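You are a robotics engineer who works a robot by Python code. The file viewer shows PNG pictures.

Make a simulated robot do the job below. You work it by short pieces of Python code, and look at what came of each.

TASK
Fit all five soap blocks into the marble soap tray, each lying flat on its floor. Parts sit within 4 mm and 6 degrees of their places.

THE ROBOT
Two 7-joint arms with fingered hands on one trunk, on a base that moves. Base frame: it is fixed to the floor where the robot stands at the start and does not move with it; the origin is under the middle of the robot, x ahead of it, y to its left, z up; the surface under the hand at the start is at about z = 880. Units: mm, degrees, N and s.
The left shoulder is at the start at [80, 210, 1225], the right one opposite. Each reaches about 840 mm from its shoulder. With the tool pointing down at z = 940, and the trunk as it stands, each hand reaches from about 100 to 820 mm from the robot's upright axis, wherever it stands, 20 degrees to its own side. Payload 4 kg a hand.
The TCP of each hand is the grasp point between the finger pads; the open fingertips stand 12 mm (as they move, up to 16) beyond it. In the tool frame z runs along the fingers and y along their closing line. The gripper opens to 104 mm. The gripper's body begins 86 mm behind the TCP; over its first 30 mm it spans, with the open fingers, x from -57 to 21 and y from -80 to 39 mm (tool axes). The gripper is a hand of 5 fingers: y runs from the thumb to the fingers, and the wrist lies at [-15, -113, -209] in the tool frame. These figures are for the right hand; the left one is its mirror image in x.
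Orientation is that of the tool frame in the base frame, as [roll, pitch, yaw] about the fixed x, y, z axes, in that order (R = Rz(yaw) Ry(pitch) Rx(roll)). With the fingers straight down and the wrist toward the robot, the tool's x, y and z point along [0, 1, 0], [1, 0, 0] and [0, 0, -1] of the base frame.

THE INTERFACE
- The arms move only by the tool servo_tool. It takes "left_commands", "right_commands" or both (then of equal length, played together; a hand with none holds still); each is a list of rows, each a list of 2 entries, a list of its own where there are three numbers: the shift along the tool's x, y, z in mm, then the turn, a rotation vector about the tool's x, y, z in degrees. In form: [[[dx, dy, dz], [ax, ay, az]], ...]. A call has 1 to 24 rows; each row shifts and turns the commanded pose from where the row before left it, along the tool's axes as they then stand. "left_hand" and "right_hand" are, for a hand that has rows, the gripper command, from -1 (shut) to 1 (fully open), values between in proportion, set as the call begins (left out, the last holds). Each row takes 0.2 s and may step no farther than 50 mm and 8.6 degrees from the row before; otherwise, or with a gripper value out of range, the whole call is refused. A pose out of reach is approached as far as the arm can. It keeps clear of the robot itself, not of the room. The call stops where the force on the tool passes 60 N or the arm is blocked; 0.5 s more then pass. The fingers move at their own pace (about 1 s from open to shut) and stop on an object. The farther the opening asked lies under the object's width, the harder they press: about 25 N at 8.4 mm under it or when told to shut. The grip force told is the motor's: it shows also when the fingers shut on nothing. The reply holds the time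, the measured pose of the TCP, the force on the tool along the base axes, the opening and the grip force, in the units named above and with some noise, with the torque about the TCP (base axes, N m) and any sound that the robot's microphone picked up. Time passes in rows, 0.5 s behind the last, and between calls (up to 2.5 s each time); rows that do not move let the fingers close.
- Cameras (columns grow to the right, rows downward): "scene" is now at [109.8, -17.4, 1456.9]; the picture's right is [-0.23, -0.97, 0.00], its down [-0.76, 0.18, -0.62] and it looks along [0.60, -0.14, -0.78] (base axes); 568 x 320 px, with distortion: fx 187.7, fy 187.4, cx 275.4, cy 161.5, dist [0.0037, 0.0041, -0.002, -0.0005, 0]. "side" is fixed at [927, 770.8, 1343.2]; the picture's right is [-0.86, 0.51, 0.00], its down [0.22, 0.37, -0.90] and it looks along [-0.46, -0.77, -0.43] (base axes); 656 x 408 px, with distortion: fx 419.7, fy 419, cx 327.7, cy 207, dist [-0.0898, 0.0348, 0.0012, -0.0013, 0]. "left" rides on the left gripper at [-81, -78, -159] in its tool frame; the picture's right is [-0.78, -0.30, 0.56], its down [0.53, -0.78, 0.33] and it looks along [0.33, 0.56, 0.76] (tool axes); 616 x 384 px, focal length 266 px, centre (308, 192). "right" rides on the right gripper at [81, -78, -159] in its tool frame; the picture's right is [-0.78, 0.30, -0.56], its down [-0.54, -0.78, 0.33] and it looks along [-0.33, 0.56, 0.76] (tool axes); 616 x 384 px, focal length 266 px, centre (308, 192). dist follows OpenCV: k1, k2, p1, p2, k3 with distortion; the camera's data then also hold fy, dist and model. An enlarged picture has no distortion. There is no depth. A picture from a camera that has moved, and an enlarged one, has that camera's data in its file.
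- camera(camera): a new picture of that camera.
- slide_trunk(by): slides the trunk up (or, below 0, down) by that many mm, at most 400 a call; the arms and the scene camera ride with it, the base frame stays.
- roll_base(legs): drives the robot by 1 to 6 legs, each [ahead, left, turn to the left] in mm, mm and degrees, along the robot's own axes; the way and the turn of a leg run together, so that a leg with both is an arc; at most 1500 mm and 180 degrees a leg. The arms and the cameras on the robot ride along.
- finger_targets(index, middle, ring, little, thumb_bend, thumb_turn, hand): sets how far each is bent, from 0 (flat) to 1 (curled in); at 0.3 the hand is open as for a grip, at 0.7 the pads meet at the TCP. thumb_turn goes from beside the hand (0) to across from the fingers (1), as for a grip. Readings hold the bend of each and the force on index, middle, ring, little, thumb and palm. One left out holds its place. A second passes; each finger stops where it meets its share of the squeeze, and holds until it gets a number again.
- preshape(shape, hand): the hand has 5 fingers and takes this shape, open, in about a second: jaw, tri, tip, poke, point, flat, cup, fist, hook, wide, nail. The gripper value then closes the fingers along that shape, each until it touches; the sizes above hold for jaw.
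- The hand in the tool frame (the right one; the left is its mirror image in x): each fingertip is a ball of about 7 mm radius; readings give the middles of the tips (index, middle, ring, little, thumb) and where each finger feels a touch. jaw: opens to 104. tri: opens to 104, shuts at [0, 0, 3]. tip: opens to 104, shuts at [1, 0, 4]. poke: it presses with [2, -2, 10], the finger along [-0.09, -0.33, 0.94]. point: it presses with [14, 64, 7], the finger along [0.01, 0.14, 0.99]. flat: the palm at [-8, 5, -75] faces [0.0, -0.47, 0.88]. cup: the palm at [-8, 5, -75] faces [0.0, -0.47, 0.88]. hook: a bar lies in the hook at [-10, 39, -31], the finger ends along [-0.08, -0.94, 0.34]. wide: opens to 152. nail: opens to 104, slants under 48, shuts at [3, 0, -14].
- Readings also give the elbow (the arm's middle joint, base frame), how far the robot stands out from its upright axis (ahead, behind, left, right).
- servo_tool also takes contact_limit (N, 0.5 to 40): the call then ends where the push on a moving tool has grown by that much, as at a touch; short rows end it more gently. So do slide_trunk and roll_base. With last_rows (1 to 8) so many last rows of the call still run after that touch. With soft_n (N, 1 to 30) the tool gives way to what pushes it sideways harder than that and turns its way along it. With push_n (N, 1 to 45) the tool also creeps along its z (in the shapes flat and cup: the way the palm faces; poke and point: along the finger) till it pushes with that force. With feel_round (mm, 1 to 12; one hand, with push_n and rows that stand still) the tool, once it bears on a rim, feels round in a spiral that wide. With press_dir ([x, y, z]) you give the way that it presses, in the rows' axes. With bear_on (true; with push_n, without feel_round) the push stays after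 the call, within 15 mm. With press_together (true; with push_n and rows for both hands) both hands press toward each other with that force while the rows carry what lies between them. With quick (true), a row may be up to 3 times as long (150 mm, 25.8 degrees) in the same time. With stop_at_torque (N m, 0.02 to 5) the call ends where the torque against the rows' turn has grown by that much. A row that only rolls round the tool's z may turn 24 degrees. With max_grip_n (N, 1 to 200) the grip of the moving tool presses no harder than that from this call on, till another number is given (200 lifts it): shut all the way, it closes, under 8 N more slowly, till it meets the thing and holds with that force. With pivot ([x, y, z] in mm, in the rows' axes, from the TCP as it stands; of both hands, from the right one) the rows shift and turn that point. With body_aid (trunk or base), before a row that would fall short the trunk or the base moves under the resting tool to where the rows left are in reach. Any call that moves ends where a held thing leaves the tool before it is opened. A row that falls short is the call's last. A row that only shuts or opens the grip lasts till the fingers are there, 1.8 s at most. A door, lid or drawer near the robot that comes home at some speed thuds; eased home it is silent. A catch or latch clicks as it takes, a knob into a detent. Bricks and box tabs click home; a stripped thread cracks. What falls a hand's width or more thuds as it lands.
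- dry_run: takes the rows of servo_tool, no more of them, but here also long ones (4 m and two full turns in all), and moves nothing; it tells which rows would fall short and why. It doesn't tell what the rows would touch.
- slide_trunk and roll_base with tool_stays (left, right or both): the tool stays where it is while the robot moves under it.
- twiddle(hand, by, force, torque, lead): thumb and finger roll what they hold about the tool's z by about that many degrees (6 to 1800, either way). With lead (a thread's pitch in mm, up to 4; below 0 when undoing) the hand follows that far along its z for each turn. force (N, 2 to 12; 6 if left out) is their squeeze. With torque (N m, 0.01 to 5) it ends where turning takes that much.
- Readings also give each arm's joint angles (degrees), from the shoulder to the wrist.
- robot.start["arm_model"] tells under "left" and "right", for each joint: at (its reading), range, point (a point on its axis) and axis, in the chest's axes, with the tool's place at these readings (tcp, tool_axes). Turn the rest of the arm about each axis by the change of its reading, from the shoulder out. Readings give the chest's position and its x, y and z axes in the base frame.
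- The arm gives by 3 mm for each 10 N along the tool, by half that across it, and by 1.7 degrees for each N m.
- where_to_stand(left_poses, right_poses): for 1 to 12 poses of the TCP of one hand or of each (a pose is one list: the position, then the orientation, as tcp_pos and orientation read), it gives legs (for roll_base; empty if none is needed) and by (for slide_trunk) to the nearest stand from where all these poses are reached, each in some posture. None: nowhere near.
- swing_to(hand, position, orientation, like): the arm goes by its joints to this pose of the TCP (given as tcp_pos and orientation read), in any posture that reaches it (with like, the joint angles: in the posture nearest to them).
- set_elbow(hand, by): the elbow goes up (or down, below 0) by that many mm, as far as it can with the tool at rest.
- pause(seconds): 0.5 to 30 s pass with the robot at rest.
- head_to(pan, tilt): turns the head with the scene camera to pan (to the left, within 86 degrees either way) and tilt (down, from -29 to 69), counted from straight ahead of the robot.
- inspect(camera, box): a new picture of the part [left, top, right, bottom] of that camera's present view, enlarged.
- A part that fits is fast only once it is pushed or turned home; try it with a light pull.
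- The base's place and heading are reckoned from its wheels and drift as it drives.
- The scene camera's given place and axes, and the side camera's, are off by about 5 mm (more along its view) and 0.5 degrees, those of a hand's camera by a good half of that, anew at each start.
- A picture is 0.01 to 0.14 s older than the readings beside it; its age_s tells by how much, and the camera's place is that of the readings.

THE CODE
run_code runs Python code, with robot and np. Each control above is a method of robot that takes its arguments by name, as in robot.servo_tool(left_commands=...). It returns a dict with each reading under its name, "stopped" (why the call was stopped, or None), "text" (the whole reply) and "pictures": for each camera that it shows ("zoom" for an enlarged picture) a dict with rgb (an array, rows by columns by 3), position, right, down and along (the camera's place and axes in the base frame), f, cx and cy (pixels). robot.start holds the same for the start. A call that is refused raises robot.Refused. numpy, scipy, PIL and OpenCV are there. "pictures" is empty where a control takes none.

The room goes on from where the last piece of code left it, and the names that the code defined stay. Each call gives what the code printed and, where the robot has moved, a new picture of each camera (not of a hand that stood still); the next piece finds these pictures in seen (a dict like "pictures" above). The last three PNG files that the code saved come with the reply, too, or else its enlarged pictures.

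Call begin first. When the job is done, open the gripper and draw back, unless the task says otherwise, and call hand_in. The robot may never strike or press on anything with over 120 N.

Request:
begin()

```text
The code runs in /workdir/runs/start0.
time_s: 0.0
left_tcp_pos: [459.4, 253.1, 1180.0]
left_orientation: [-179.9, -0.1, 90.0]
left_force: [-0.4, -0.2, 0.4]
left_moment: [-0.01, 0.0, -0.02]
left_gripper_width: 103.8
left_grip_force: 0.0
left_shape: jaw
left_bend: [0.3, 0.3, 0.3, 0.3, 0.3, 0.97]
left_finger forces: [0.1, 0.1, 0.0, 0.0, 0.0, 0.0]
left_fingertips: [[-5.5, 58.1, 2.9], [11.0, 59.0, 4.4], [27.9, 59.3, 0.3], [42.9, 56.9, -19.5], [-0.2, -58.4, 2.8]]
left_joint angles: [49.4, 80.0, -38.9, 109.2, 63.3, -115.4, 36.3]
left_elbow: [259.9, 439.0, 1155.6]
right_tcp_pos: [545.5, -160.1, 1138.6]
right_orientation: [-179.8, 0.1, 90.0]
right_force: [-1.2, 0.8, 0.5]
right_moment: [-0.01, 0.0, -0.04]
right_gripper_width: 103.6
right_grip_force: 0.2
right_shape: jaw
right_bend: [0.3, 0.3, 0.3, 0.3, 0.3, 0.97]
right_finger forces: [0.1, 0.0, 0.0, 0.0, 0.0, 0.0]
right_fingertips: [[5.6, 58.1, 2.7], [-11.9, 59.2, 4.5], [-27.7, 58.8, 0.3], [-42.4, 57.5, -19.3], [0.0, -59.0, 2.2]]
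right_joint angles: [18.9, 67.8, -31.5, 96.1, 29.1, -115.5, 27.7]
right_elbow: [332.4, -306.2, 1094.5]
trunk travel left (down, up): [-600.0, 240.0]
robot x, y, heading: [1.2, -1.8, -0.1]
stands out: [621.0, 270.0, 518.0, 375.0]
chest position: [3.0, 0.4, 1224.1]
chest axes: [[1.0, 0.0, -0.0028], [0.0, 1.0, -0.0005], [0.0028, 0.0005, 1.0]]
head pan, tilt: [-13.4, 51.6]
at 0 s; pictures: scene, right, left, side
```

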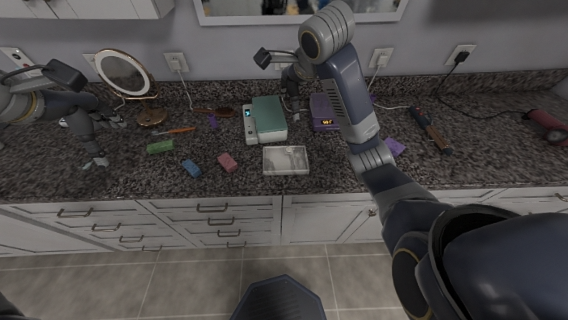

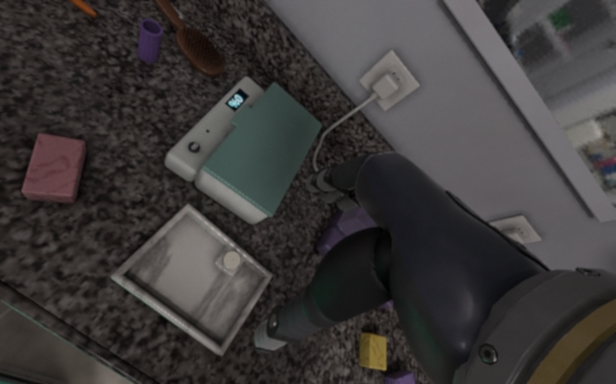

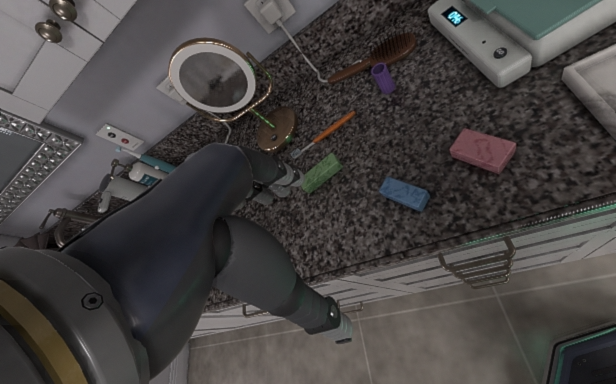

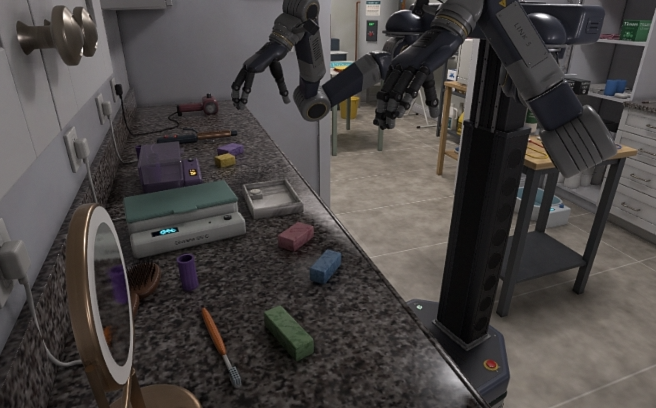

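```python
import numpy as np, cv2
from PIL import Image
print(robot.start.keys())
for k,v in robot.start['pictures'].items():
    print(k, {a:(b if a!='rgb' else b.shape) for a,b in v.items()})
r=robot.inspect(camera='right', box=[90,180,300,370])
print(r['text'])
Image.fromarray(r['pictures']['zoom']['rgb']).save('a.png')
print({a:(b if a!='rgb' else b.shape) for a,b in r['pictures']['zoom'].items()})
r=robot.inspect(camera='scene', box=[130,110,330,200])
Image.fromarray(r['pictures']['zoom']['rgb']).save('b.png')
r=robot.inspect(camera='side', box=[190,120,370,240])
Image.fromarray(r['pictures']['zoom']['rgb']).save('c.png')
```

```text
dict_keys(['stopped', 'text', 'time_s', 'left_tcp_pos', 'left_orientation', 'left_force', 'left_moment', 'left_gripper_width', 'left_grip_force', 'left_shape', 'left_bend', 'left_finger forces', 'left_fingertips', 'left_joint angles', 'left_elbow', 'right_tcp_pos', 'right_orientation', 'right_force', 'right_moment', 'right_gripper_width', 'right_grip_force', 'right_shape', 'right_bend', 'right_finger forces', 'right_fingertips', 'right_joint angles', 'right_elbow', 'trunk travel left (down, up)', 'robot x, y, heading', 'stands out', 'chest position', 'chest axes', 'head pan, tilt', 'pictures', 'arm_model'])
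scene {'position': array([ 109.8,  -17.4, 1456.9]), 'right': array([-0.2319, -0.9727,  0.0011]), 'down': array([-0.7636,  0.1813, -0.6197]), 'along': array([ 0.6026, -0.1445, -0.7848]), 'f': 187.7, 'cx': 275.4, 'cy': 161.5, 'fy': 187.4, 'dist': array([ 0.0037,  0.0041, -0.002 , -0.0005,  0.    ]), 'model': 'radial', 'age_s': 0.078, 'rgb': (320, 568, 3)}
right {'position': array([ 465.9,  -79.9, 1297.8]), 'right': array([ 0.2976, -0.7755,  0.557 ]), 'down': array([-0.7777, -0.5352, -0.3297]), 'along': array([ 0.5537, -0.335 , -0.7623]), 'f': 266.0, 'cx': 308.0, 'cy': 192.0, 'age_s': 0.092, 'rgb': (384, 616, 3)}
left {'position': array([ 380. ,  170.9, 1339.7]), 'right': array([-0.2958, -0.7767, -0.5561]), 'down': array([-0.778 ,  0.5337, -0.3316]), 'along': array([ 0.5543,  0.3345, -0.7621]), 'f': 266.0, 'cx': 308.0, 'cy': 192.0, 'age_s': 0.079, 'rgb': (384, 616, 3)}
side {'position': array([ 927. ,  770.8, 1343.2]), 'right': array([-0.8599,  0.5104,  0.    ]), 'down': array([ 0.2214,  0.373 , -0.901 ]), 'along': array([-0.4599, -0.7748, -0.4338]), 'f': 419.7, 'cx': 327.7, 'cy': 207.0, 'fy': 419.0, 'dist': array([-0.0898,  0.0348,  0.0012, -0.0013,  0.    ]), 'model': 'radial', 'age_s': 0.081, 'rgb': (408, 656, 3)}
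2.02 times; it has an f, cx and cy of its own
{'position': array([ 465.9,  -79.9, 1297.8]), 'right': array([ 0.2976, -0.7755,  0.557 ]), 'down': array([-0.7777, -0.5352, -0.3297]), 'along': array([ 0.5537, -0.335 , -0.7623]), 'f': 537.7, 'cx': 536.4, 'cy': 24.3, 'age_s': 0.092, 'rgb': (384, 616, 3)}
at 0 s; pictures: a.png, b.png, c.png
```

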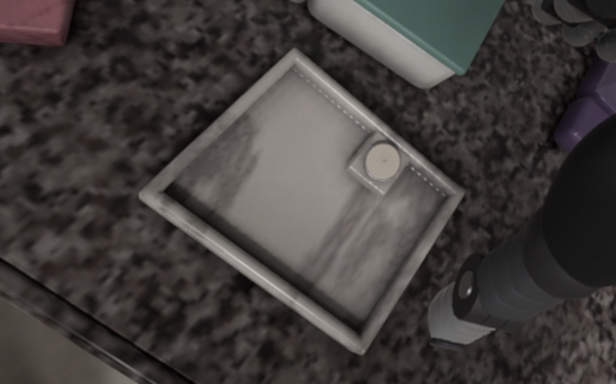

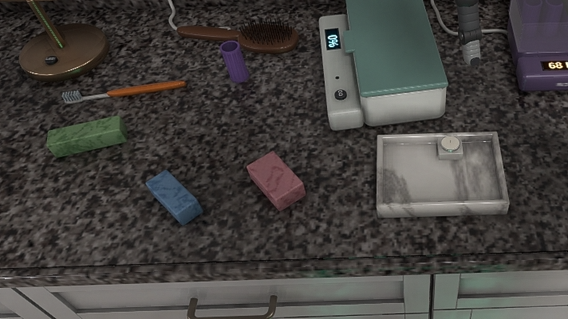

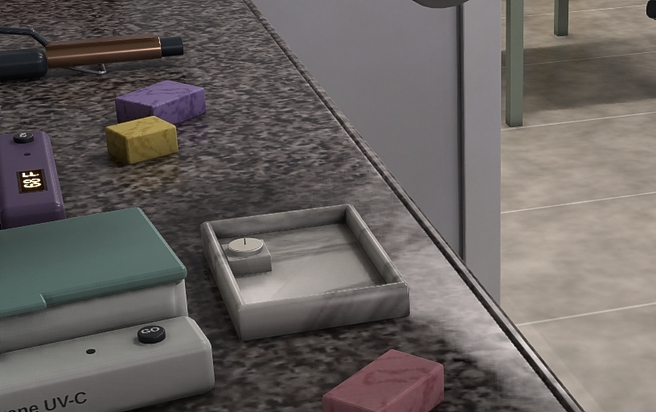

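```python
from scipy.spatial.transform import Rotation as Rot
from scipy.optimize import least_squares
import pickle, time
def ray(c,u,v):
    fy=c.get('fy',c['f'])
    x=(u-c['cx'])/c['f']; y=(v-c['cy'])/fy
    if c.get('dist') is not None and np.any(c['dist']):
        p=cv2.undistortPoints(np.array([[[u,v]]],float),np.array([[c['f'],0,c['cx']],[0,fy,c['cy']],[0,0,1.]]),np.array(c['dist'],float))[0,0]
        x,y=p
    d=np.array(c['along'])+x*np.array(c['right'])+y*np.array(c['down'])
    return np.array(c['position'],float), d/np.linalg.norm(d)
def onz(c,u,v,z):
    o,d=ray(c,u,v); return o+d*(z-o[2])/d[2]
def proj(c,P):
    P=np.atleast_2d(np.array(P,float))-c['position']
    X=P@c['right'];Y=P@c['down'];Z=P@c['along']
    x=X/Z;y=Y/Z
    if c.get('dist') is not None and np.any(c['dist']):
        k1,k2,p1,p2,k3=c['dist']; r2=x*x+y*y; k=1+k1*r2+k2*r2*r2+k3*r2**3
        x,y=x*k+2*p1*x*y+p2*(r2+2*x*x), y*k+p1*(r2+2*y*y)+2*p2*x*y
    return np.stack([c['cx']+c['f']*x,c['cy']+c.get('fy',c['f'])*y],1)
def tri(obs):
    A=np.zeros((3,3));b=np.zeros(3)
    for c,u,v in obs:
        o,d=ray(c,u,v); M=np.eye(3)-np.outer(d,d); A+=M;b+=M@o
    p=np.linalg.solve(A,b)
    return p,[round(float(np.linalg.norm(np.cross(p-ray(c,u,v)[0],ray(c,u,v)[1]))),1) for c,u,v in obs]
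def zoom_at(cam,base,P,k=6):
    H,W=base['rgb'].shape[:2]
    u,v=proj(base,P)[0]
    w=W/k/2;h=H/k/2
    u=min(max(u,w),W-w); v=min(max(v,h),H-h)
    r=robot.inspect(camera=cam,box=[int(round(u-w)),int(round(v-h)),int(round(u+w)),int(round(v+h))])
    return r['pictures']['zoom']
def save(c,name,s=2,gain=1.0):
    im=c['rgb'] if isinstance(c,dict) else c
    im=np.clip(im.astype(float)*gain,0,255).astype(np.uint8)
    im=cv2.resize(im,None,fx=s,fy=s,interpolation=cv2.INTER_CUBIC)
    Image.fromarray(im).save(name)
S=robot.start['pictures']
for n,(u,v) in dict(green=(160,146),blue=(191,167),pink=(227,161),tray=(286,159),purple=(395,146)).items():
    print(n,onz(S['scene'],u,v,900).round(1))
print('yellow',onz(S['right'],373,350,900), onz(S['side'],225,158,900))
print('purple',onz(S['side'],230,148,900))
Pt=onz(S['scene'],286,159,895)
z1=zoom_at('scene',S['scene'],Pt); save(z1,'a.png')
z2=zoom_at('side',S['side'],Pt); save(z2,'b.png')
z3=zoom_at('right',S['right'],Pt,2.3); save(z3,'c.png')
print(robot.start['arm_model'])
```

```text
green [721.5 313.6 900. ]
blue [583.8 188.8 900. ]
pink [582.   57.7 900. ]
tray [ 539.9 -162.2  900. ]
purple [ 502.7 -608.2  900. ]
yellow [ 545.49587596 -487.55988556  900.        ] [ 555.96833126 -506.37255476  900.        ]
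purple [ 507.12238453 -600.87975658  900.        ]
{'left': {'at': [49.38, 80.05, -38.85, 109.21, 63.28, -115.43, 36.34], 'range': [[-107.0, 107.0], [-66.0, 124.0], [-147.0, 147.0], [2.0, 147.0], [-164.0, 164.0], [-115.0, 115.0], [-172.0, 172.0]], 'point': [[76.3, 209.4, 70.4], [76.5, 209.4, 0.4], [134.3, 276.7, -15.0], [257.8, 439.9, -66.2], [272.6, 376.4, 7.1], [337.7, 267.1, 166.6], [380.1, 267.2, 110.8]], 'axis': [[-0.0028, -0.0005, 1.0], [0.759, -0.651, 0.0019], [-0.6417, -0.7477, 0.1707], [0.5223, -0.5891, -0.6166], [-0.3191, 0.5355, -0.7819], [-0.4715, -0.8054, -0.3592], [-0.6054, -0.0005, 0.7959]], 'slides': [False, False, False, False, False, False, False], 'tcp': [452.1, 252.2, -42.2], 'tool_axes': [[-0.0001, 1.0, 0.0006], [1.0, 0.0001, 0.0045], [0.0045, 0.0006, -1.0]]}, 'right': {'at': [18.91, 67.79, -31.45, 96.13, 29.15, -115.51, 27.66], 'range': [[-107.0, 107.0], [-66.0, 124.0], [-147.0, 147.0], [2.0, 147.0], [-164.0, 164.0], [-115.0, 115.0], [-172.0, 172.0]], 'point': [[76.3, -210.6, 70.2], [76.5, -210.6, 0.2], [155.4, -237.5, -33.6], [330.2, -308.3, -128.3], [347.8, -263.0, -43.1], [424.3, -177.6, 125.6], [466.7, -177.5, 69.9]], 'axis': [[0.0028, 0.0005, -1.0], [-0.324, -0.946, -0.0014], [0.8769, -0.2998, -0.3756], [-0.0912, -0.8712, 0.4824], [0.3754, 0.4186, 0.8269], [0.3696, -0.8858, 0.2806], [0.6055, 0.0005, -0.7959]], 'slides': [False, False, False, False, False, False, False], 'tcp': [538.8, -162.4, -83.1], 'tool_axes': [[-0.0001, 1.0, 0.0005], [1.0, 0.0001, 0.0046], [0.0046, 0.0005, -1.0]]}}
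at 0 s; pictures: a.png, b.png, c.png
```

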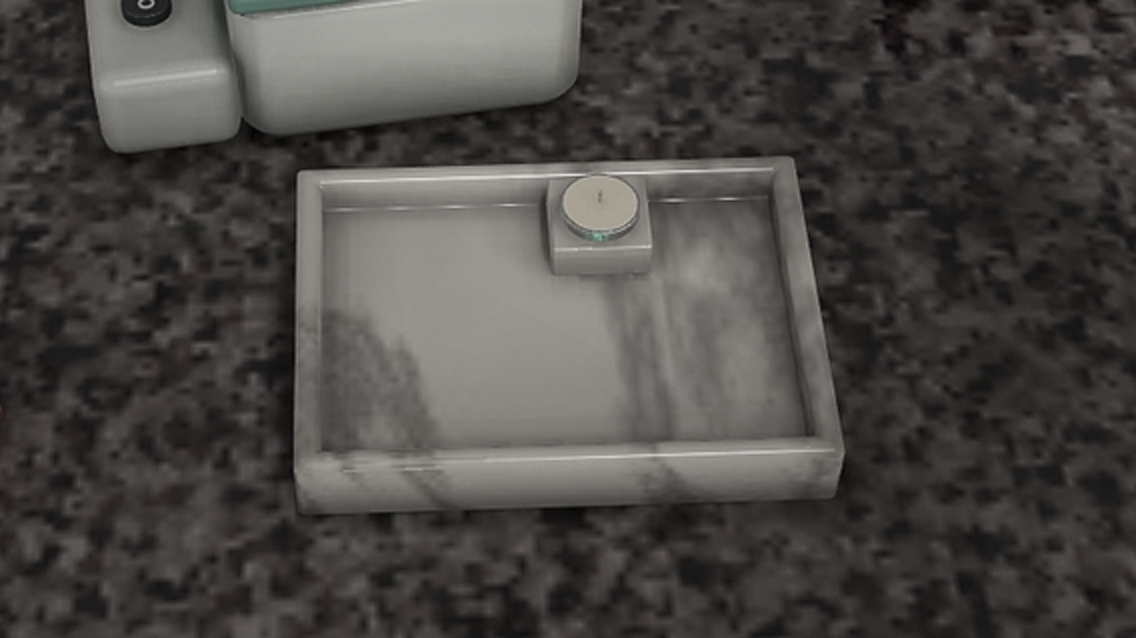

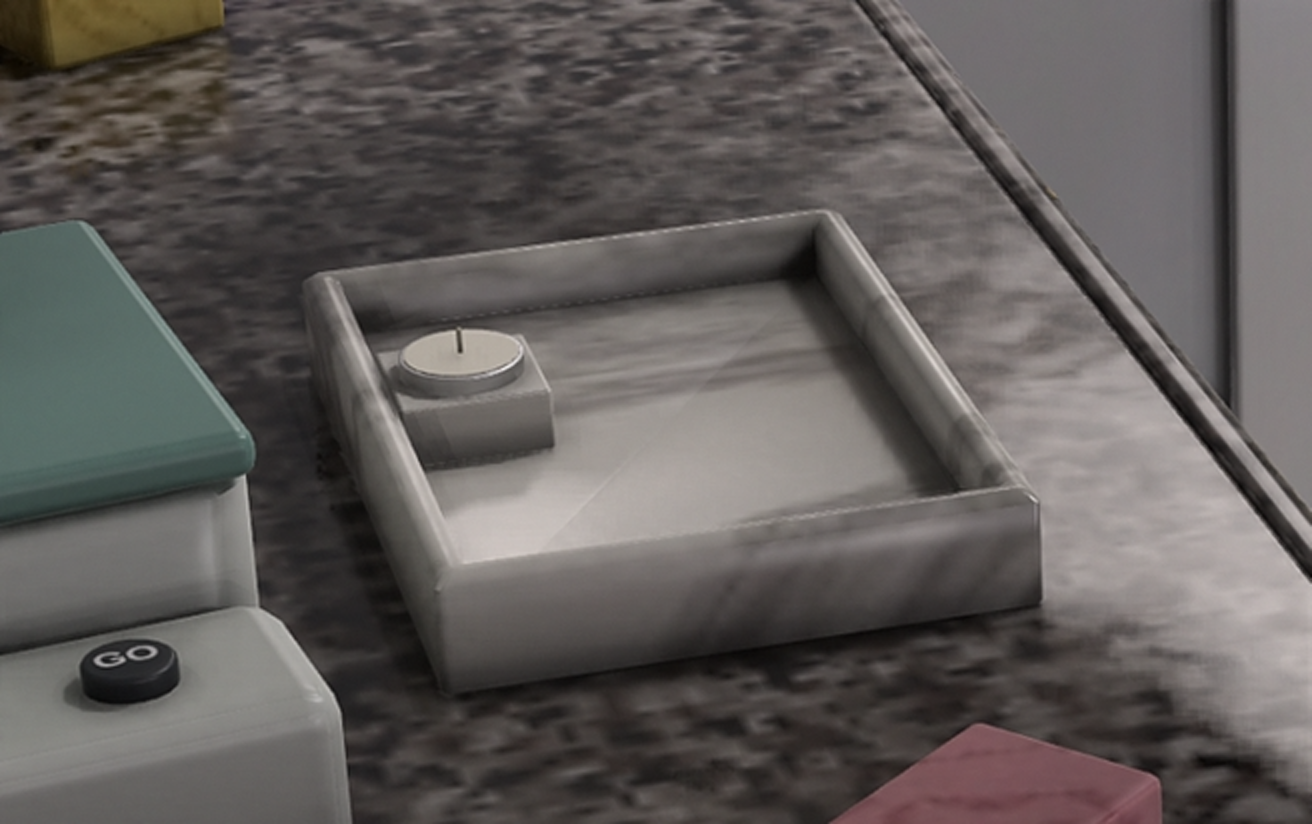

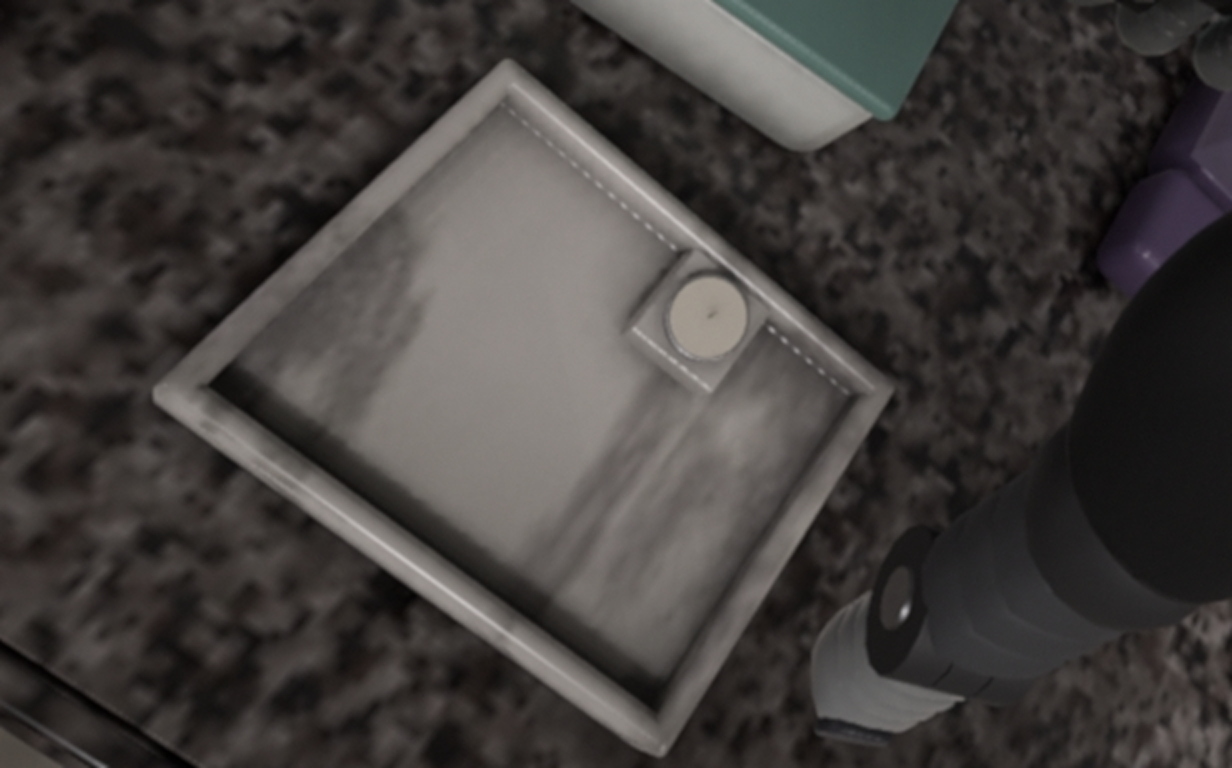

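```python
T0=dict(scene=z1,side=z2,right=z3)
pts={'FL':[(298,171),(441,575),(508,58)],'FR':[(793,157),(310,277),(895,386)],'NR':[(843,450),(832,210),(660,757)],'NL':[(294,460),(1038,492),(152,395)]}
for k,p in pts.items():
    P,e=tri([(c,u/2-.25,v/2-.25) for c,(u,v) in zip((z1,z2,z3),p)]); print(k,P.round(1),e)
P,e=tri([(z1,298/2,513/2),(z2,1041/2,603/2)]);print(P,e)
P,e=tri([(z1,600/2,203/2),(z2,460/2,352/2),(z3,710/2,317/2)]);print('wick',P,e)
Z={}
for n,P in dict(green=[721.5,313.6,895],blue=[583.8,188.8,895],pink=[582,57.7,895]).items():
    Z[n]=[zoom_at(c,S[c],P,6) for c in ('scene','side','left')]
    ims=[cv2.resize(z['rgb'],None,fx=1,fy=1) for z in Z[n]]
    H=408
    im=np.hstack([np.pad(i,((0,H-i.shape[0]),(0,0),(0,0))) for i in ims])
    save(im,n+'.png',1,1.3)
```

```text
FL [618.7 -87.1 904.9] [1.9, 4.4, 5.8]
FR [ 585.7 -252.3  902.8] [3.3, 3.7, 6.5]
NR [ 464.9 -226.5  904.2] [3.1, 5.6, 8.0]
NL [498.  -62.3 906.6] [3.0, 4.6, 6.9]
[500.80569946 -64.73858056 878.59618897] [0.8, 0.8]
wick [ 576.39568564 -181.41544703  908.49163469] [2.5, 4.4, 6.6]
Traceback (most recent call last):
  File "code3", line 13, in <module>
    im=np.hstack([np.pad(i,((0,H-i.shape[0]),(0,0),(0,0))) for i in ims])
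                  ~~~~~~^^^^^^^^^^^^^^^^^^^^^^^^^^^^^^^^^^
ValueError: index can't contain negative values
at 0 s; pictures: 008_zoom.png, 009_zoom.png, 010_zoom.png
```

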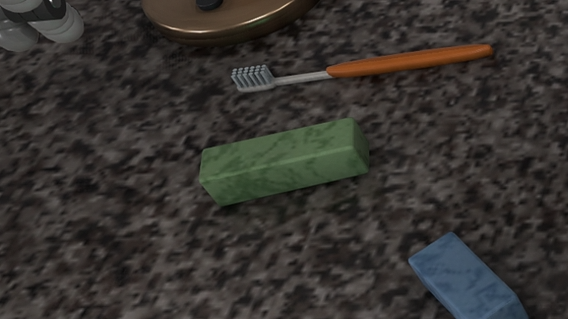

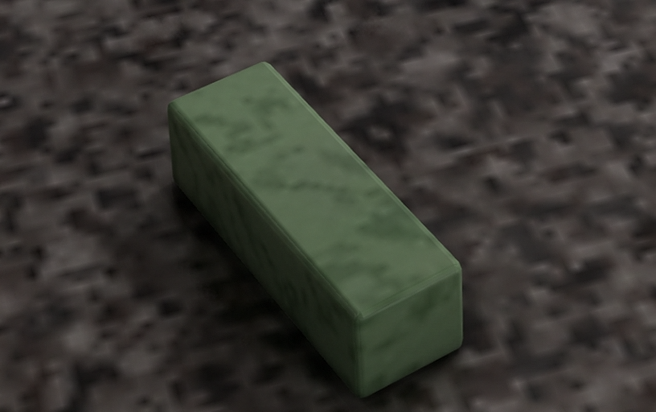

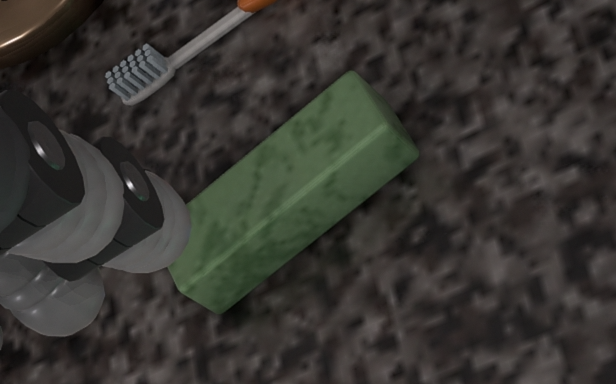

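```python
def mont(cs,name,gain=1.3,s=1,cols=None):
    ims=[c['rgb'] if isinstance(c,dict) else c for c in cs]
    H=max(i.shape[0] for i in ims);W=max(i.shape[1] for i in ims)
    ims=[np.pad(i,((0,H-i.shape[0]),(0,W-i.shape[1]),(0,0))) for i in ims]
    cols=cols or len(ims)
    while len(ims)%cols: ims.append(np.zeros_like(ims[0]))
    im=np.vstack([np.hstack(ims[i:i+cols]) for i in range(0,len(ims),cols)])
    save(im,name,s,gain)
for n,P in dict(blue=[583.8,188.8,895],pink=[582,57.7,895]).items():
    Z[n]=[zoom_at(c,S[c],P,6) for c in ('scene','side','left')]
Z['pink'].append(zoom_at('right',S['right'],[582,57.7,895],5))
Z['yellow']=[zoom_at(c,S[c],[550,-495,895],6) for c in ('side','right')]
Z['purple']=[zoom_at(c,S[c],[505,-603,895],6) for c in ('scene','side')]
mont(Z['blue'],'a.png',cols=2)
mont(Z['pink'],'b.png',cols=2)
mont(Z['yellow']+Z['purple'],'c.png',cols=2)
```

```text
at 0 s; pictures: a.png, b.png, c.png
```

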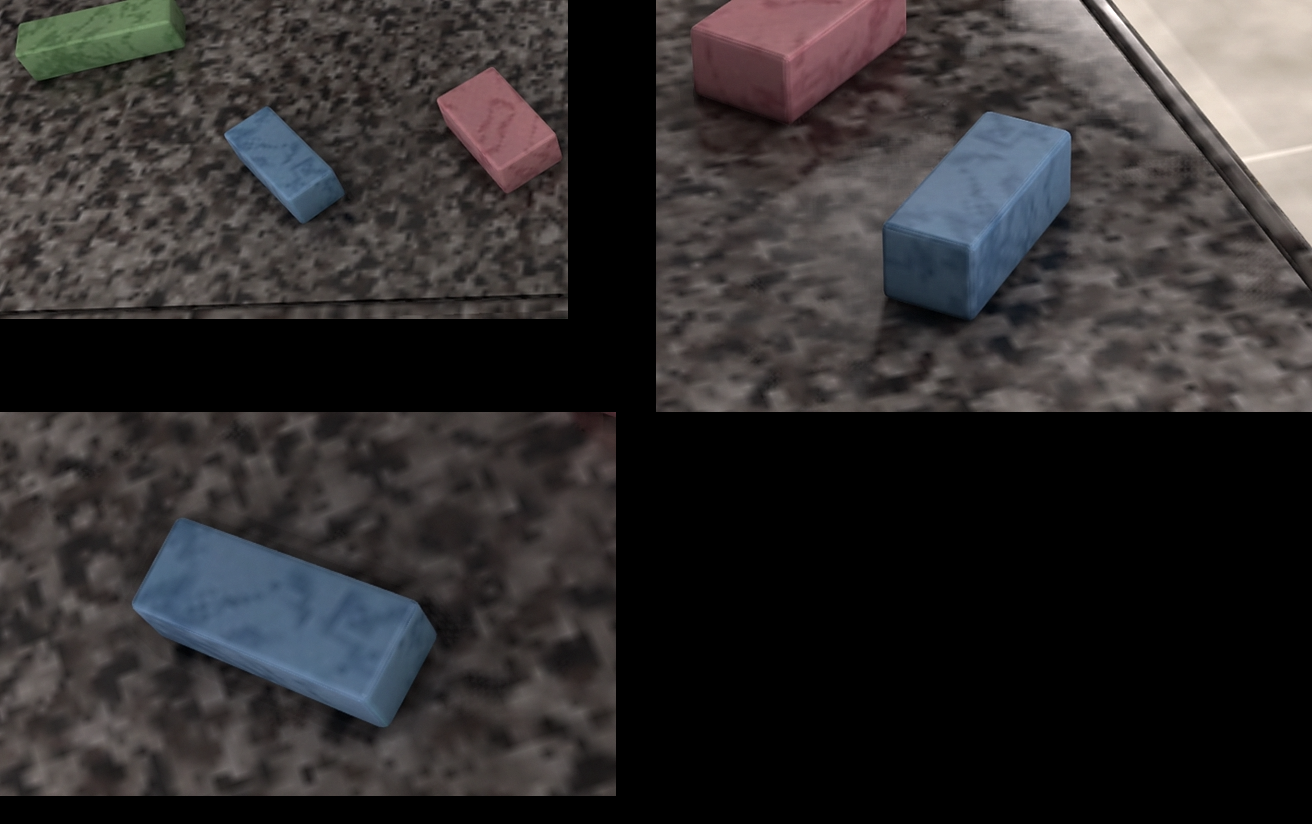

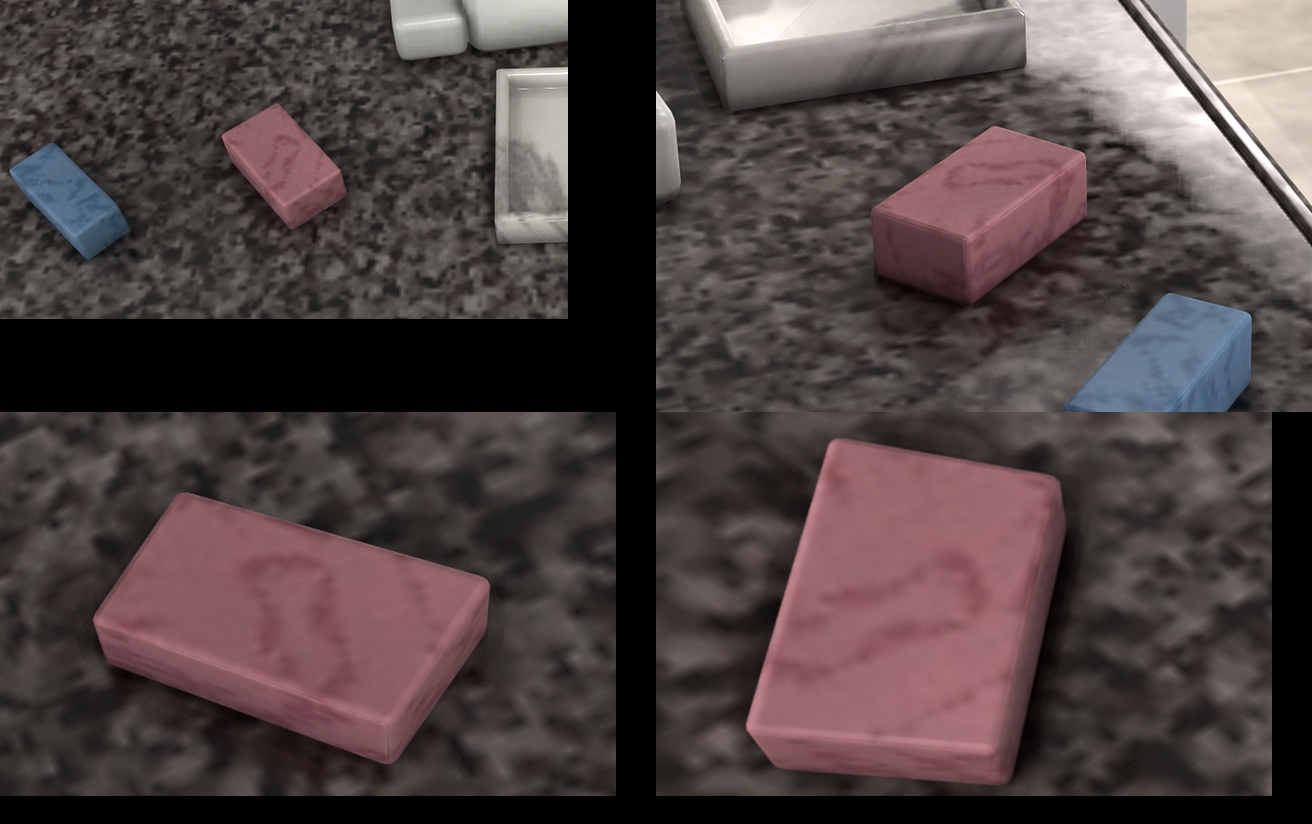

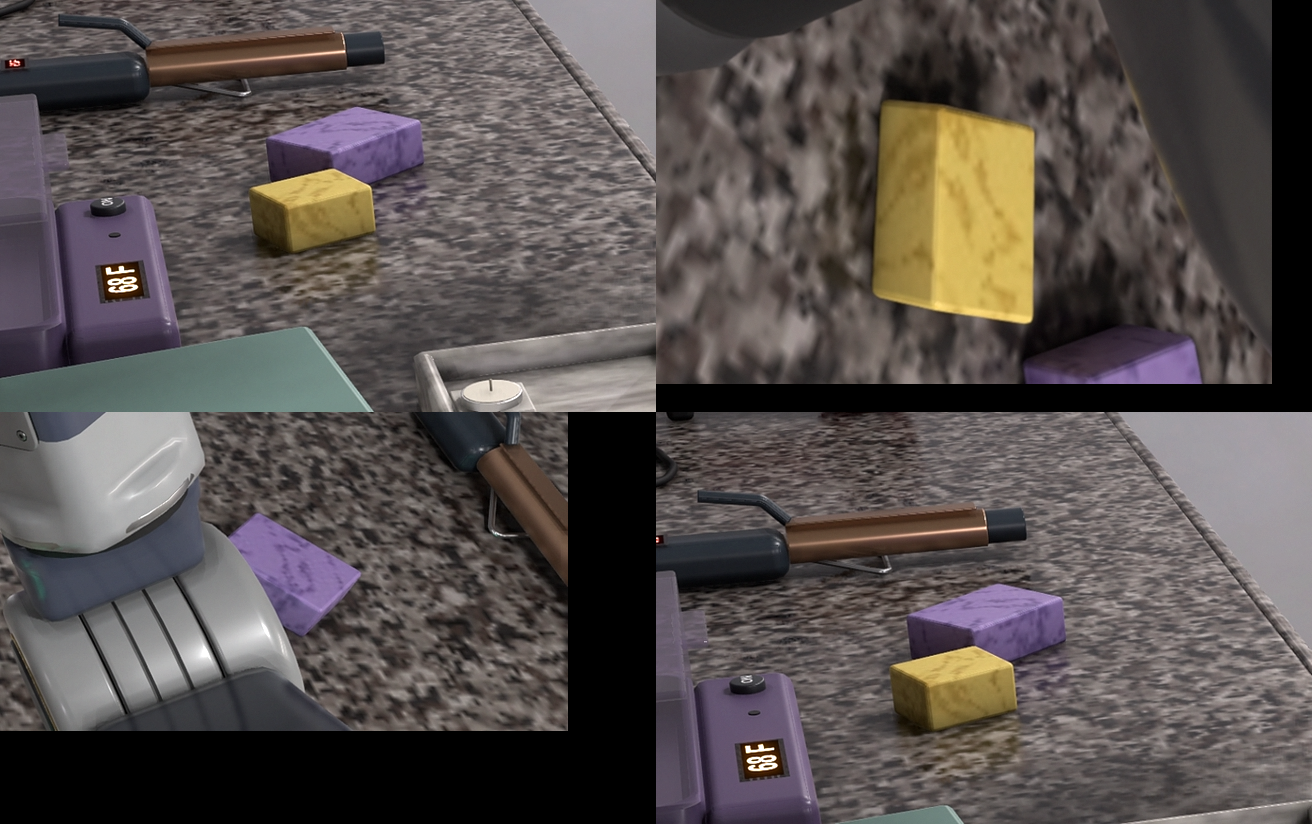

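```python
st={k:v for k,v in robot.start.items() if k!='pictures'}
def upd(r):
    for k,v in r.items():
        if k not in('pictures',): st[k]=v
    return r
def RM(o): return Rot.from_euler('xyz',o,degrees=True).as_matrix()
def pose(h): return np.array(st[h+'_tcp_pos'],float), RM(st[h+'_orientation'])
def down(yaw,tilt=0,tx=0):
    # tool down; tilt about the tool's x, tx about the tool's y
    return RM([180,0,yaw])@Rot.from_rotvec([tilt,0,0],degrees=True).as_matrix()@Rot.from_rotvec([0,tx,0],degrees=True).as_matrix()
def eul(R): return Rot.from_matrix(R).as_euler('xyz',degrees=True)
def mkrows(p0,R0,p1,R1,step=35,astep=7,nmin=1):
    rv=Rot.from_matrix(R0.T@R1).as_rotvec(degrees=True)
    n=int(max(nmin,np.ceil(np.linalg.norm(p1-p0)/step),np.ceil(np.linalg.norm(rv)/astep)))
    rows=[];R=R0.copy()
    for i in range(n):
        rows.append([(R.T@((p1-p0)/n)).tolist(),(rv/n).tolist()])
        R=R@Rot.from_rotvec(rv/n,degrees=True).as_matrix()
    return rows
ZR=[[0,0,0],[0,0,0]]
def brief(h):
    print(h,'pos',st[h+'_tcp_pos'],'ori',st[h+'_orientation'],'F',st[h+'_force'],'w',st[h+'_gripper_width'],'gf',st[h+'_grip_force'],'stop',st.get('stopped'))
def goto(h,p,R=None,step=35,astep=7,grip=None,hold=1,quiet=False,**kw):
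    p0,R0=pose(h)
    if R is None: R=R0
    rows=mkrows(p0,R0,np.array(p,float),R,step,astep)+[ZR]*hold
    while rows:
        a={h+'_commands':rows[:24]}; rows=rows[24:]
        if grip is not None: a[h+'_hand']=grip
        r=upd(robot.servo_tool(**a,**kw))
        if r['stopped']: break
    if not quiet or r['stopped']: brief(h)
    return r
def dry(h,wps):
    p0,R0=pose(h);rows=[]
    for p,R in wps:
        p=np.array(p,float)
        rows.append([(R0.T@(p-p0)).tolist(),Rot.from_matrix(R0.T@R).as_rotvec(degrees=True).tolist()]); p0,R0=p,R
    r=robot.dry_run(**{h+'_commands':rows}); return r['text']
print(dry('right',[([540,-200,1030],down(90))]))
r=goto('right',[560,-220,1050],down(90))
print(r['text'])
print(r['pictures'].keys())
```

```text
every row is in reach
right fingertips at the last pose, as now bent (base frame): [[597.0, -196.0, 1028.0], [598.0, -213.0, 1027.0], [598.0, -230.0, 1031.0], [596.0, -245.0, 1050.0], [480.0, -202.0, 1028.0]]
right pos [559.6, -222.4, 1048.3] ori [-179.8, 0.2, 90.0] F [-0.5, 0.2, 0.4] w 103.6 gf 0.0 stop None
time_s: 1.9
left_tcp_pos: [459.4, 252.7, 1180.4]
left_orientation: [-179.9, -0.1, 90.0]
left_force: [0.3, -0.7, 0.1]
left_moment: [-0.02, 0.0, 0.0]
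left_gripper_width: 103.8
left_grip_force: 0.1
left_shape: jaw
left_bend: [0.3, 0.3, 0.3, 0.3, 0.3, 0.97]
left_finger forces: [0.0, 0.0, 0.0, 0.1, 0.0, 0.0]
left_fingertips: [[-5.5, 58.1, 2.9], [11.0, 59.0, 4.4], [27.9, 59.3, 0.3], [42.9, 56.9, -19.5], [-0.2, -58.4, 2.8]]
left_joint angles: [49.3, 80.1, -38.8, 109.1, 63.3, -115.5, 36.4]
left_elbow: [259.9, 439.0, 1155.6]
right_tcp_pos: [559.6, -222.4, 1048.3]
right_orientation: [-179.8, 0.2, 90.0]
right_force: [-0.5, 0.2, 0.4]
right_moment: [0.01, 0.0, 0.03]
right_gripper_width: 103.6
right_grip_force: 0.0
right_shape: jaw
right_bend: [0.3, 0.3, 0.3, 0.3, 0.3, 0.97]
right_finger forces: [0.0, 0.1, 0.0, 0.0, 0.1, 0.1]
right_fingertips: [[5.6, 58.1, 2.7], [-11.9, 59.2, 4.5], [-27.7, 58.8, 0.3], [-42.4, 57.5, -19.3], [0.0, -59.0, 2.2]]
right_joint angles: [29.3, 52.7, -34.0, 97.5, 25.5, -102.4, 17.2]
right_elbow: [270.2, -330.0, 1029.4]
right joints allow a turn about the tool's z of: [40.0, -130.0]
trunk travel left (down, up): [-600.0, 240.0]
robot x, y, heading: [1.2, -1.8, -0.1]
stands out: [636.0, 270.0, 518.0, 399.0]
chest position: [2.8, 0.1, 1224.1]
chest axes: [[1.0, 0.0, -0.0027], [0.0, 1.0, -0.0002], [0.0027, 0.0002, 1.0]]
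head pan, tilt: [-13.4, 51.6]
dict_keys([])
at 2 s; pictures: scene, right, side
```

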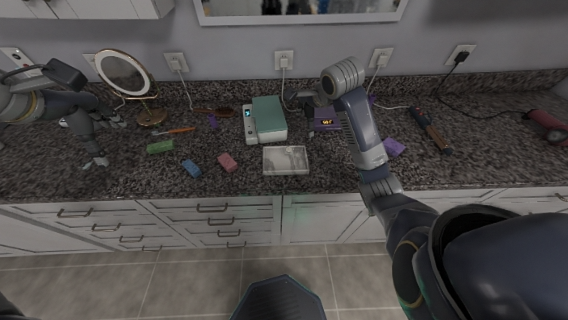

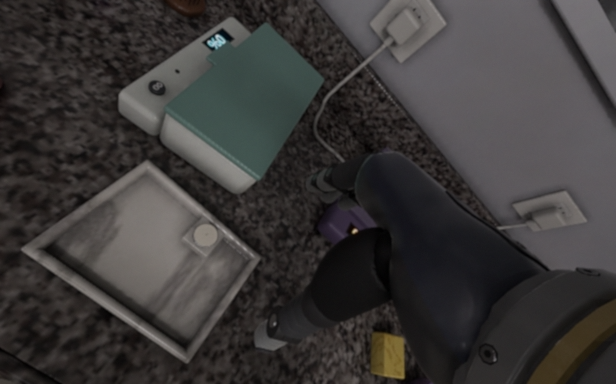

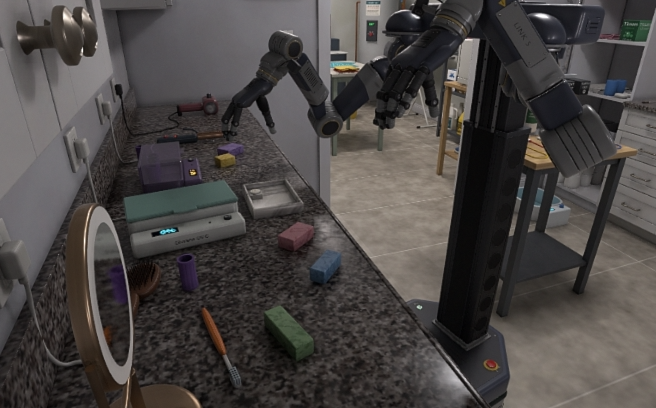

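```python
V=[]
def view(cam,targets=(),k=None,tag=''):
    r=robot.camera(camera=cam); c=r['pictures'][cam]
    upd(r)
    v=dict(cam=cam,base=c,z={},tag=tag)
    if cam in('left','right'): v['tcp']=pose(cam)
    for n,P,size in targets:
        u=proj(c,P)[0]; H,W=c['rgb'].shape[:2]
        if not(0<u[0]<W and 0<u[1]<H): continue
        # enlargement so that size mm fill the picture's height
        d=np.linalg.norm(np.array(P)-c['position'])
        kk=float(np.clip(H/(c['f']*size/d),1.3,6))
        w=size/d*c['f']/2
        r=robot.inspect(camera=cam,box=boxfor(c,P,size))
        v['z'][n]=r['pictures']['zoom']
    V.append(v); return v
def boxfor(c,P,size):
    H,W=c['rgb'].shape[:2]
    a=np.linspace(0,2*np.pi,16)
    q=proj(c,np.array(P)+np.stack([np.cos(a),np.sin(a),0*a],1)*size/2)
    lo=q.min(0);hi=q.max(0)
    cx,cy=(lo+hi)/2; w,h=hi-lo
    w=max(w,W/6);h=max(h,H/6)
    return [int(max(0,cx-w/2)),int(max(0,cy-h/2)),int(min(W,cx+w/2)),int(min(H,cy+h/2))]
TR=[542,-157,895]
t=time.time()
r=robot.camera(camera='right'); print(r.keys(), r['text'])
v=view('right',[('tray',TR,210)]); print(time.time()-t)
print({a:b for a,b in v['z']['tray'].items() if a!='rgb'})
for p,y in [([560,-220,1050],130),([520,-130,1050],170),([560,-260,1050],60),([480,-100,1040],200)]:
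    print(p,y,dry('right',[(p,down(y))]))
save(v['z']['tray'],'a.png')
```

```text
dict_keys(['stopped', 'text', 'taken', 'pictures']) taken
2.087491273880005
{'position': array([ 480.9, -140.8, 1208.9]), 'right': array([ 0.2978, -0.775 ,  0.5574]), 'down': array([-0.7777, -0.5356, -0.3292]), 'along': array([ 0.5537, -0.3354, -0.7622]), 'f': 484.1, 'cx': 560.5, 'cy': 54.6, 'age_s': 0.086}
[560, -220, 1050] 130 every row is in reach
right fingertips at the last pose, as now bent (base frame): [[600.0, -177.0, 1050.0], [611.0, -190.0, 1049.0], [622.0, -203.0, 1053.0], [630.0, -216.0, 1072.0], [514.0, -257.0, 1050.0]]
[520, -130, 1050] 170 every row is in reach
right fingertips at the last pose, as now bent (base frame): [[523.0, -71.0, 1050.0], [540.0, -73.0, 1049.0], [557.0, -76.0, 1053.0], [571.0, -81.0, 1072.0], [509.0, -187.0, 1050.0]]
[560, -260, 1050] 60 every row is in reach
right fingertips at the last pose, as now bent (base frame): [[612.0, -283.0, 1049.0], [605.0, -298.0, 1048.0], [596.0, -313.0, 1052.0], [587.0, -325.0, 1071.0], [508.0, -230.0, 1050.0]]
[480, -100, 1040] 200 every row is in reach
right fingertips at the last pose, as now bent (base frame): [[454.0, -47.0, 1039.0], [469.0, -40.0, 1038.0], [485.0, -34.0, 1043.0], [500.0, -31.0, 1062.0], [499.0, -155.0, 1040.0]]
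at 2 s; pictures: scene, side, a.png
```

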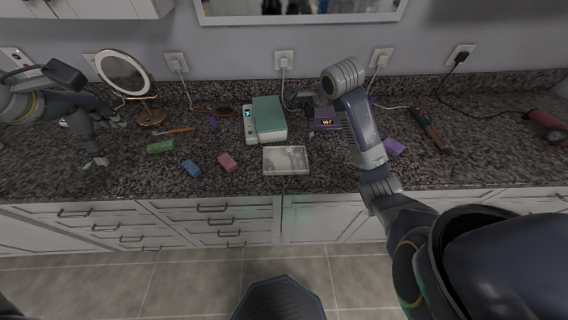

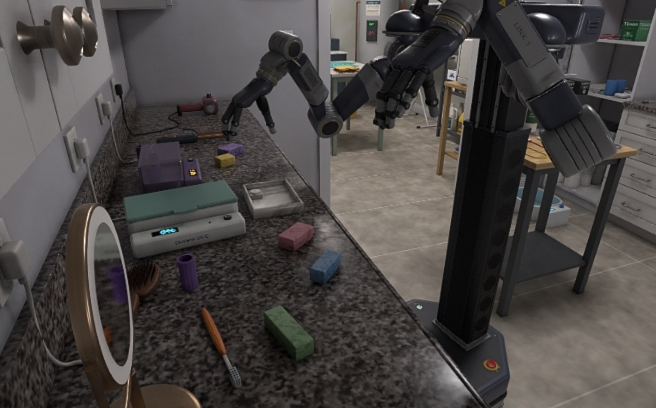

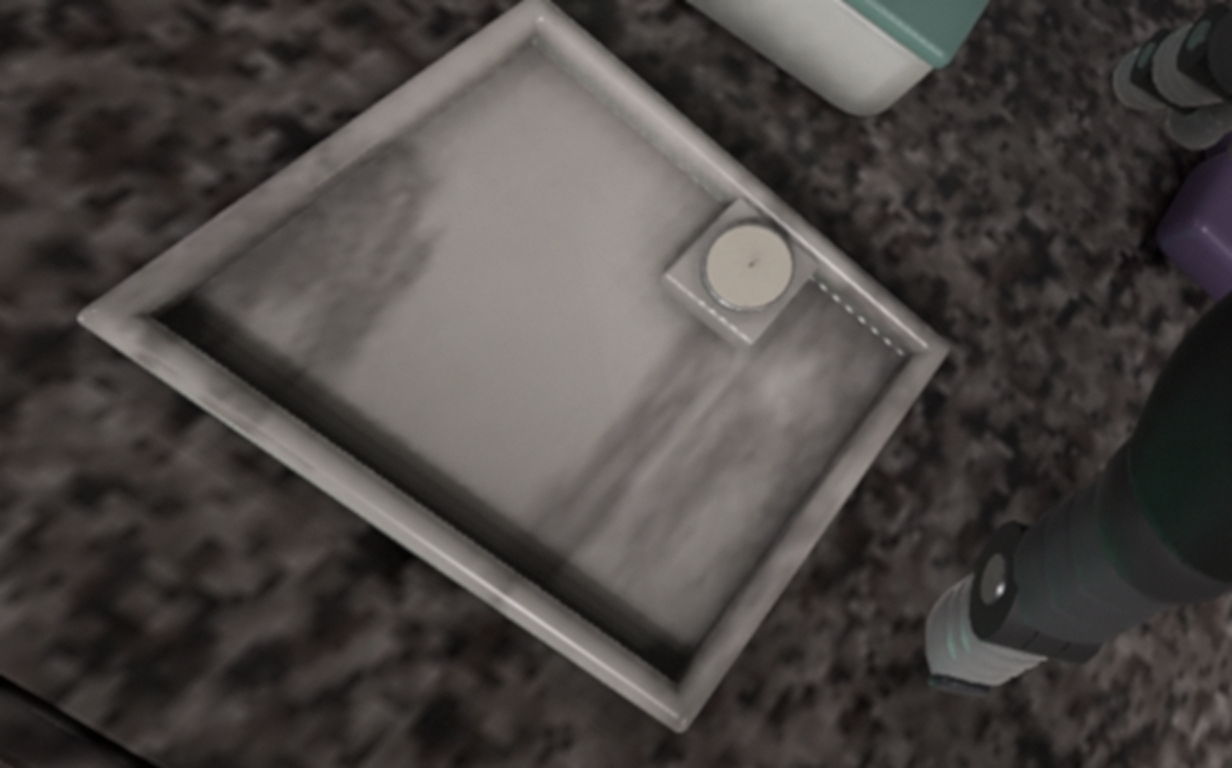

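```python
YE=[550,-495,895];PU=[505,-603,895];PI=[582,58,895];BL=[584,189,895];GR=[721,314,895]
TG=[('tray',TR,240),('yellow',YE,110),('purple',PU,130),('pink',PI,130)]
out=[]
for p,y in [([560,-170,1030],130),([530,-100,1020],170),([490,-80,1020],200),([500,-130,1010],130),([520,-220,1010],90),([540,-270,1020],60)]:
    r=goto('right',p,down(y),hold=3)
    if r['stopped']: break
    v=view('right',TG); out.append(v['base'])
    print(st['right_joint angles'],st['right_elbow'])
mont(out,'a.png',cols=2)
```

```text
right pos [560.8, -169.0, 1032.9] ori [179.6, 0.1, 130.2] F [-0.7, 0.0, 0.5] w 103.6 gf 0.0 stop None
[29.2, 53.6, -33.7, 88.6, 49.3, -95.3, -16.9] [278.6, -335.8, 1035.4]
right pos [528.9, -100.6, 1019.8] ori [-179.9, 0.0, 169.6] F [-0.5, -0.3, -0.2] w 103.6 gf 0.1 stop None
[21.8, 57.2, -34.9, 78.1, 67.2, -101.0, -46.1] [303.3, -309.3, 1048.7]
right pos [490.0, -79.5, 1019.4] ori [179.9, 0.2, -160.0] F [-0.3, 0.1, -0.3] w 103.6 gf 0.0 stop None
[22.9, 64.7, -48.7, 72.8, 87.0, -104.7, -66.1] [319.3, -327.7, 1087.4]
right pos [500.2, -130.0, 1011.6] ori [180.0, -0.3, 130.3] F [0.8, 0.5, -0.1] w 103.6 gf 0.1 stop None
[38.6, 50.8, -51.1, 103.3, 52.9, -91.2, -3.1] [245.7, -363.8, 1025.3]
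right pos [518.8, -219.3, 1009.4] ori [-180.0, 0.3, 90.0] F [-0.1, 0.5, -0.5] w 103.6 gf 0.1 stop None
[43.0, 48.2, -51.2, 107.4, 29.6, -97.6, 25.1] [227.8, -366.9, 1014.9]
right pos [540.5, -269.9, 1020.4] ori [179.8, -0.1, 59.8] F [-0.9, 0.4, 0.7] w 103.6 gf 0.0 stop None
[38.4, 52.4, -49.0, 100.8, 15.7, -106.6, 47.0] [249.4, -365.6, 1030.9]
at 14 s; pictures: scene, right, side, a.png
```

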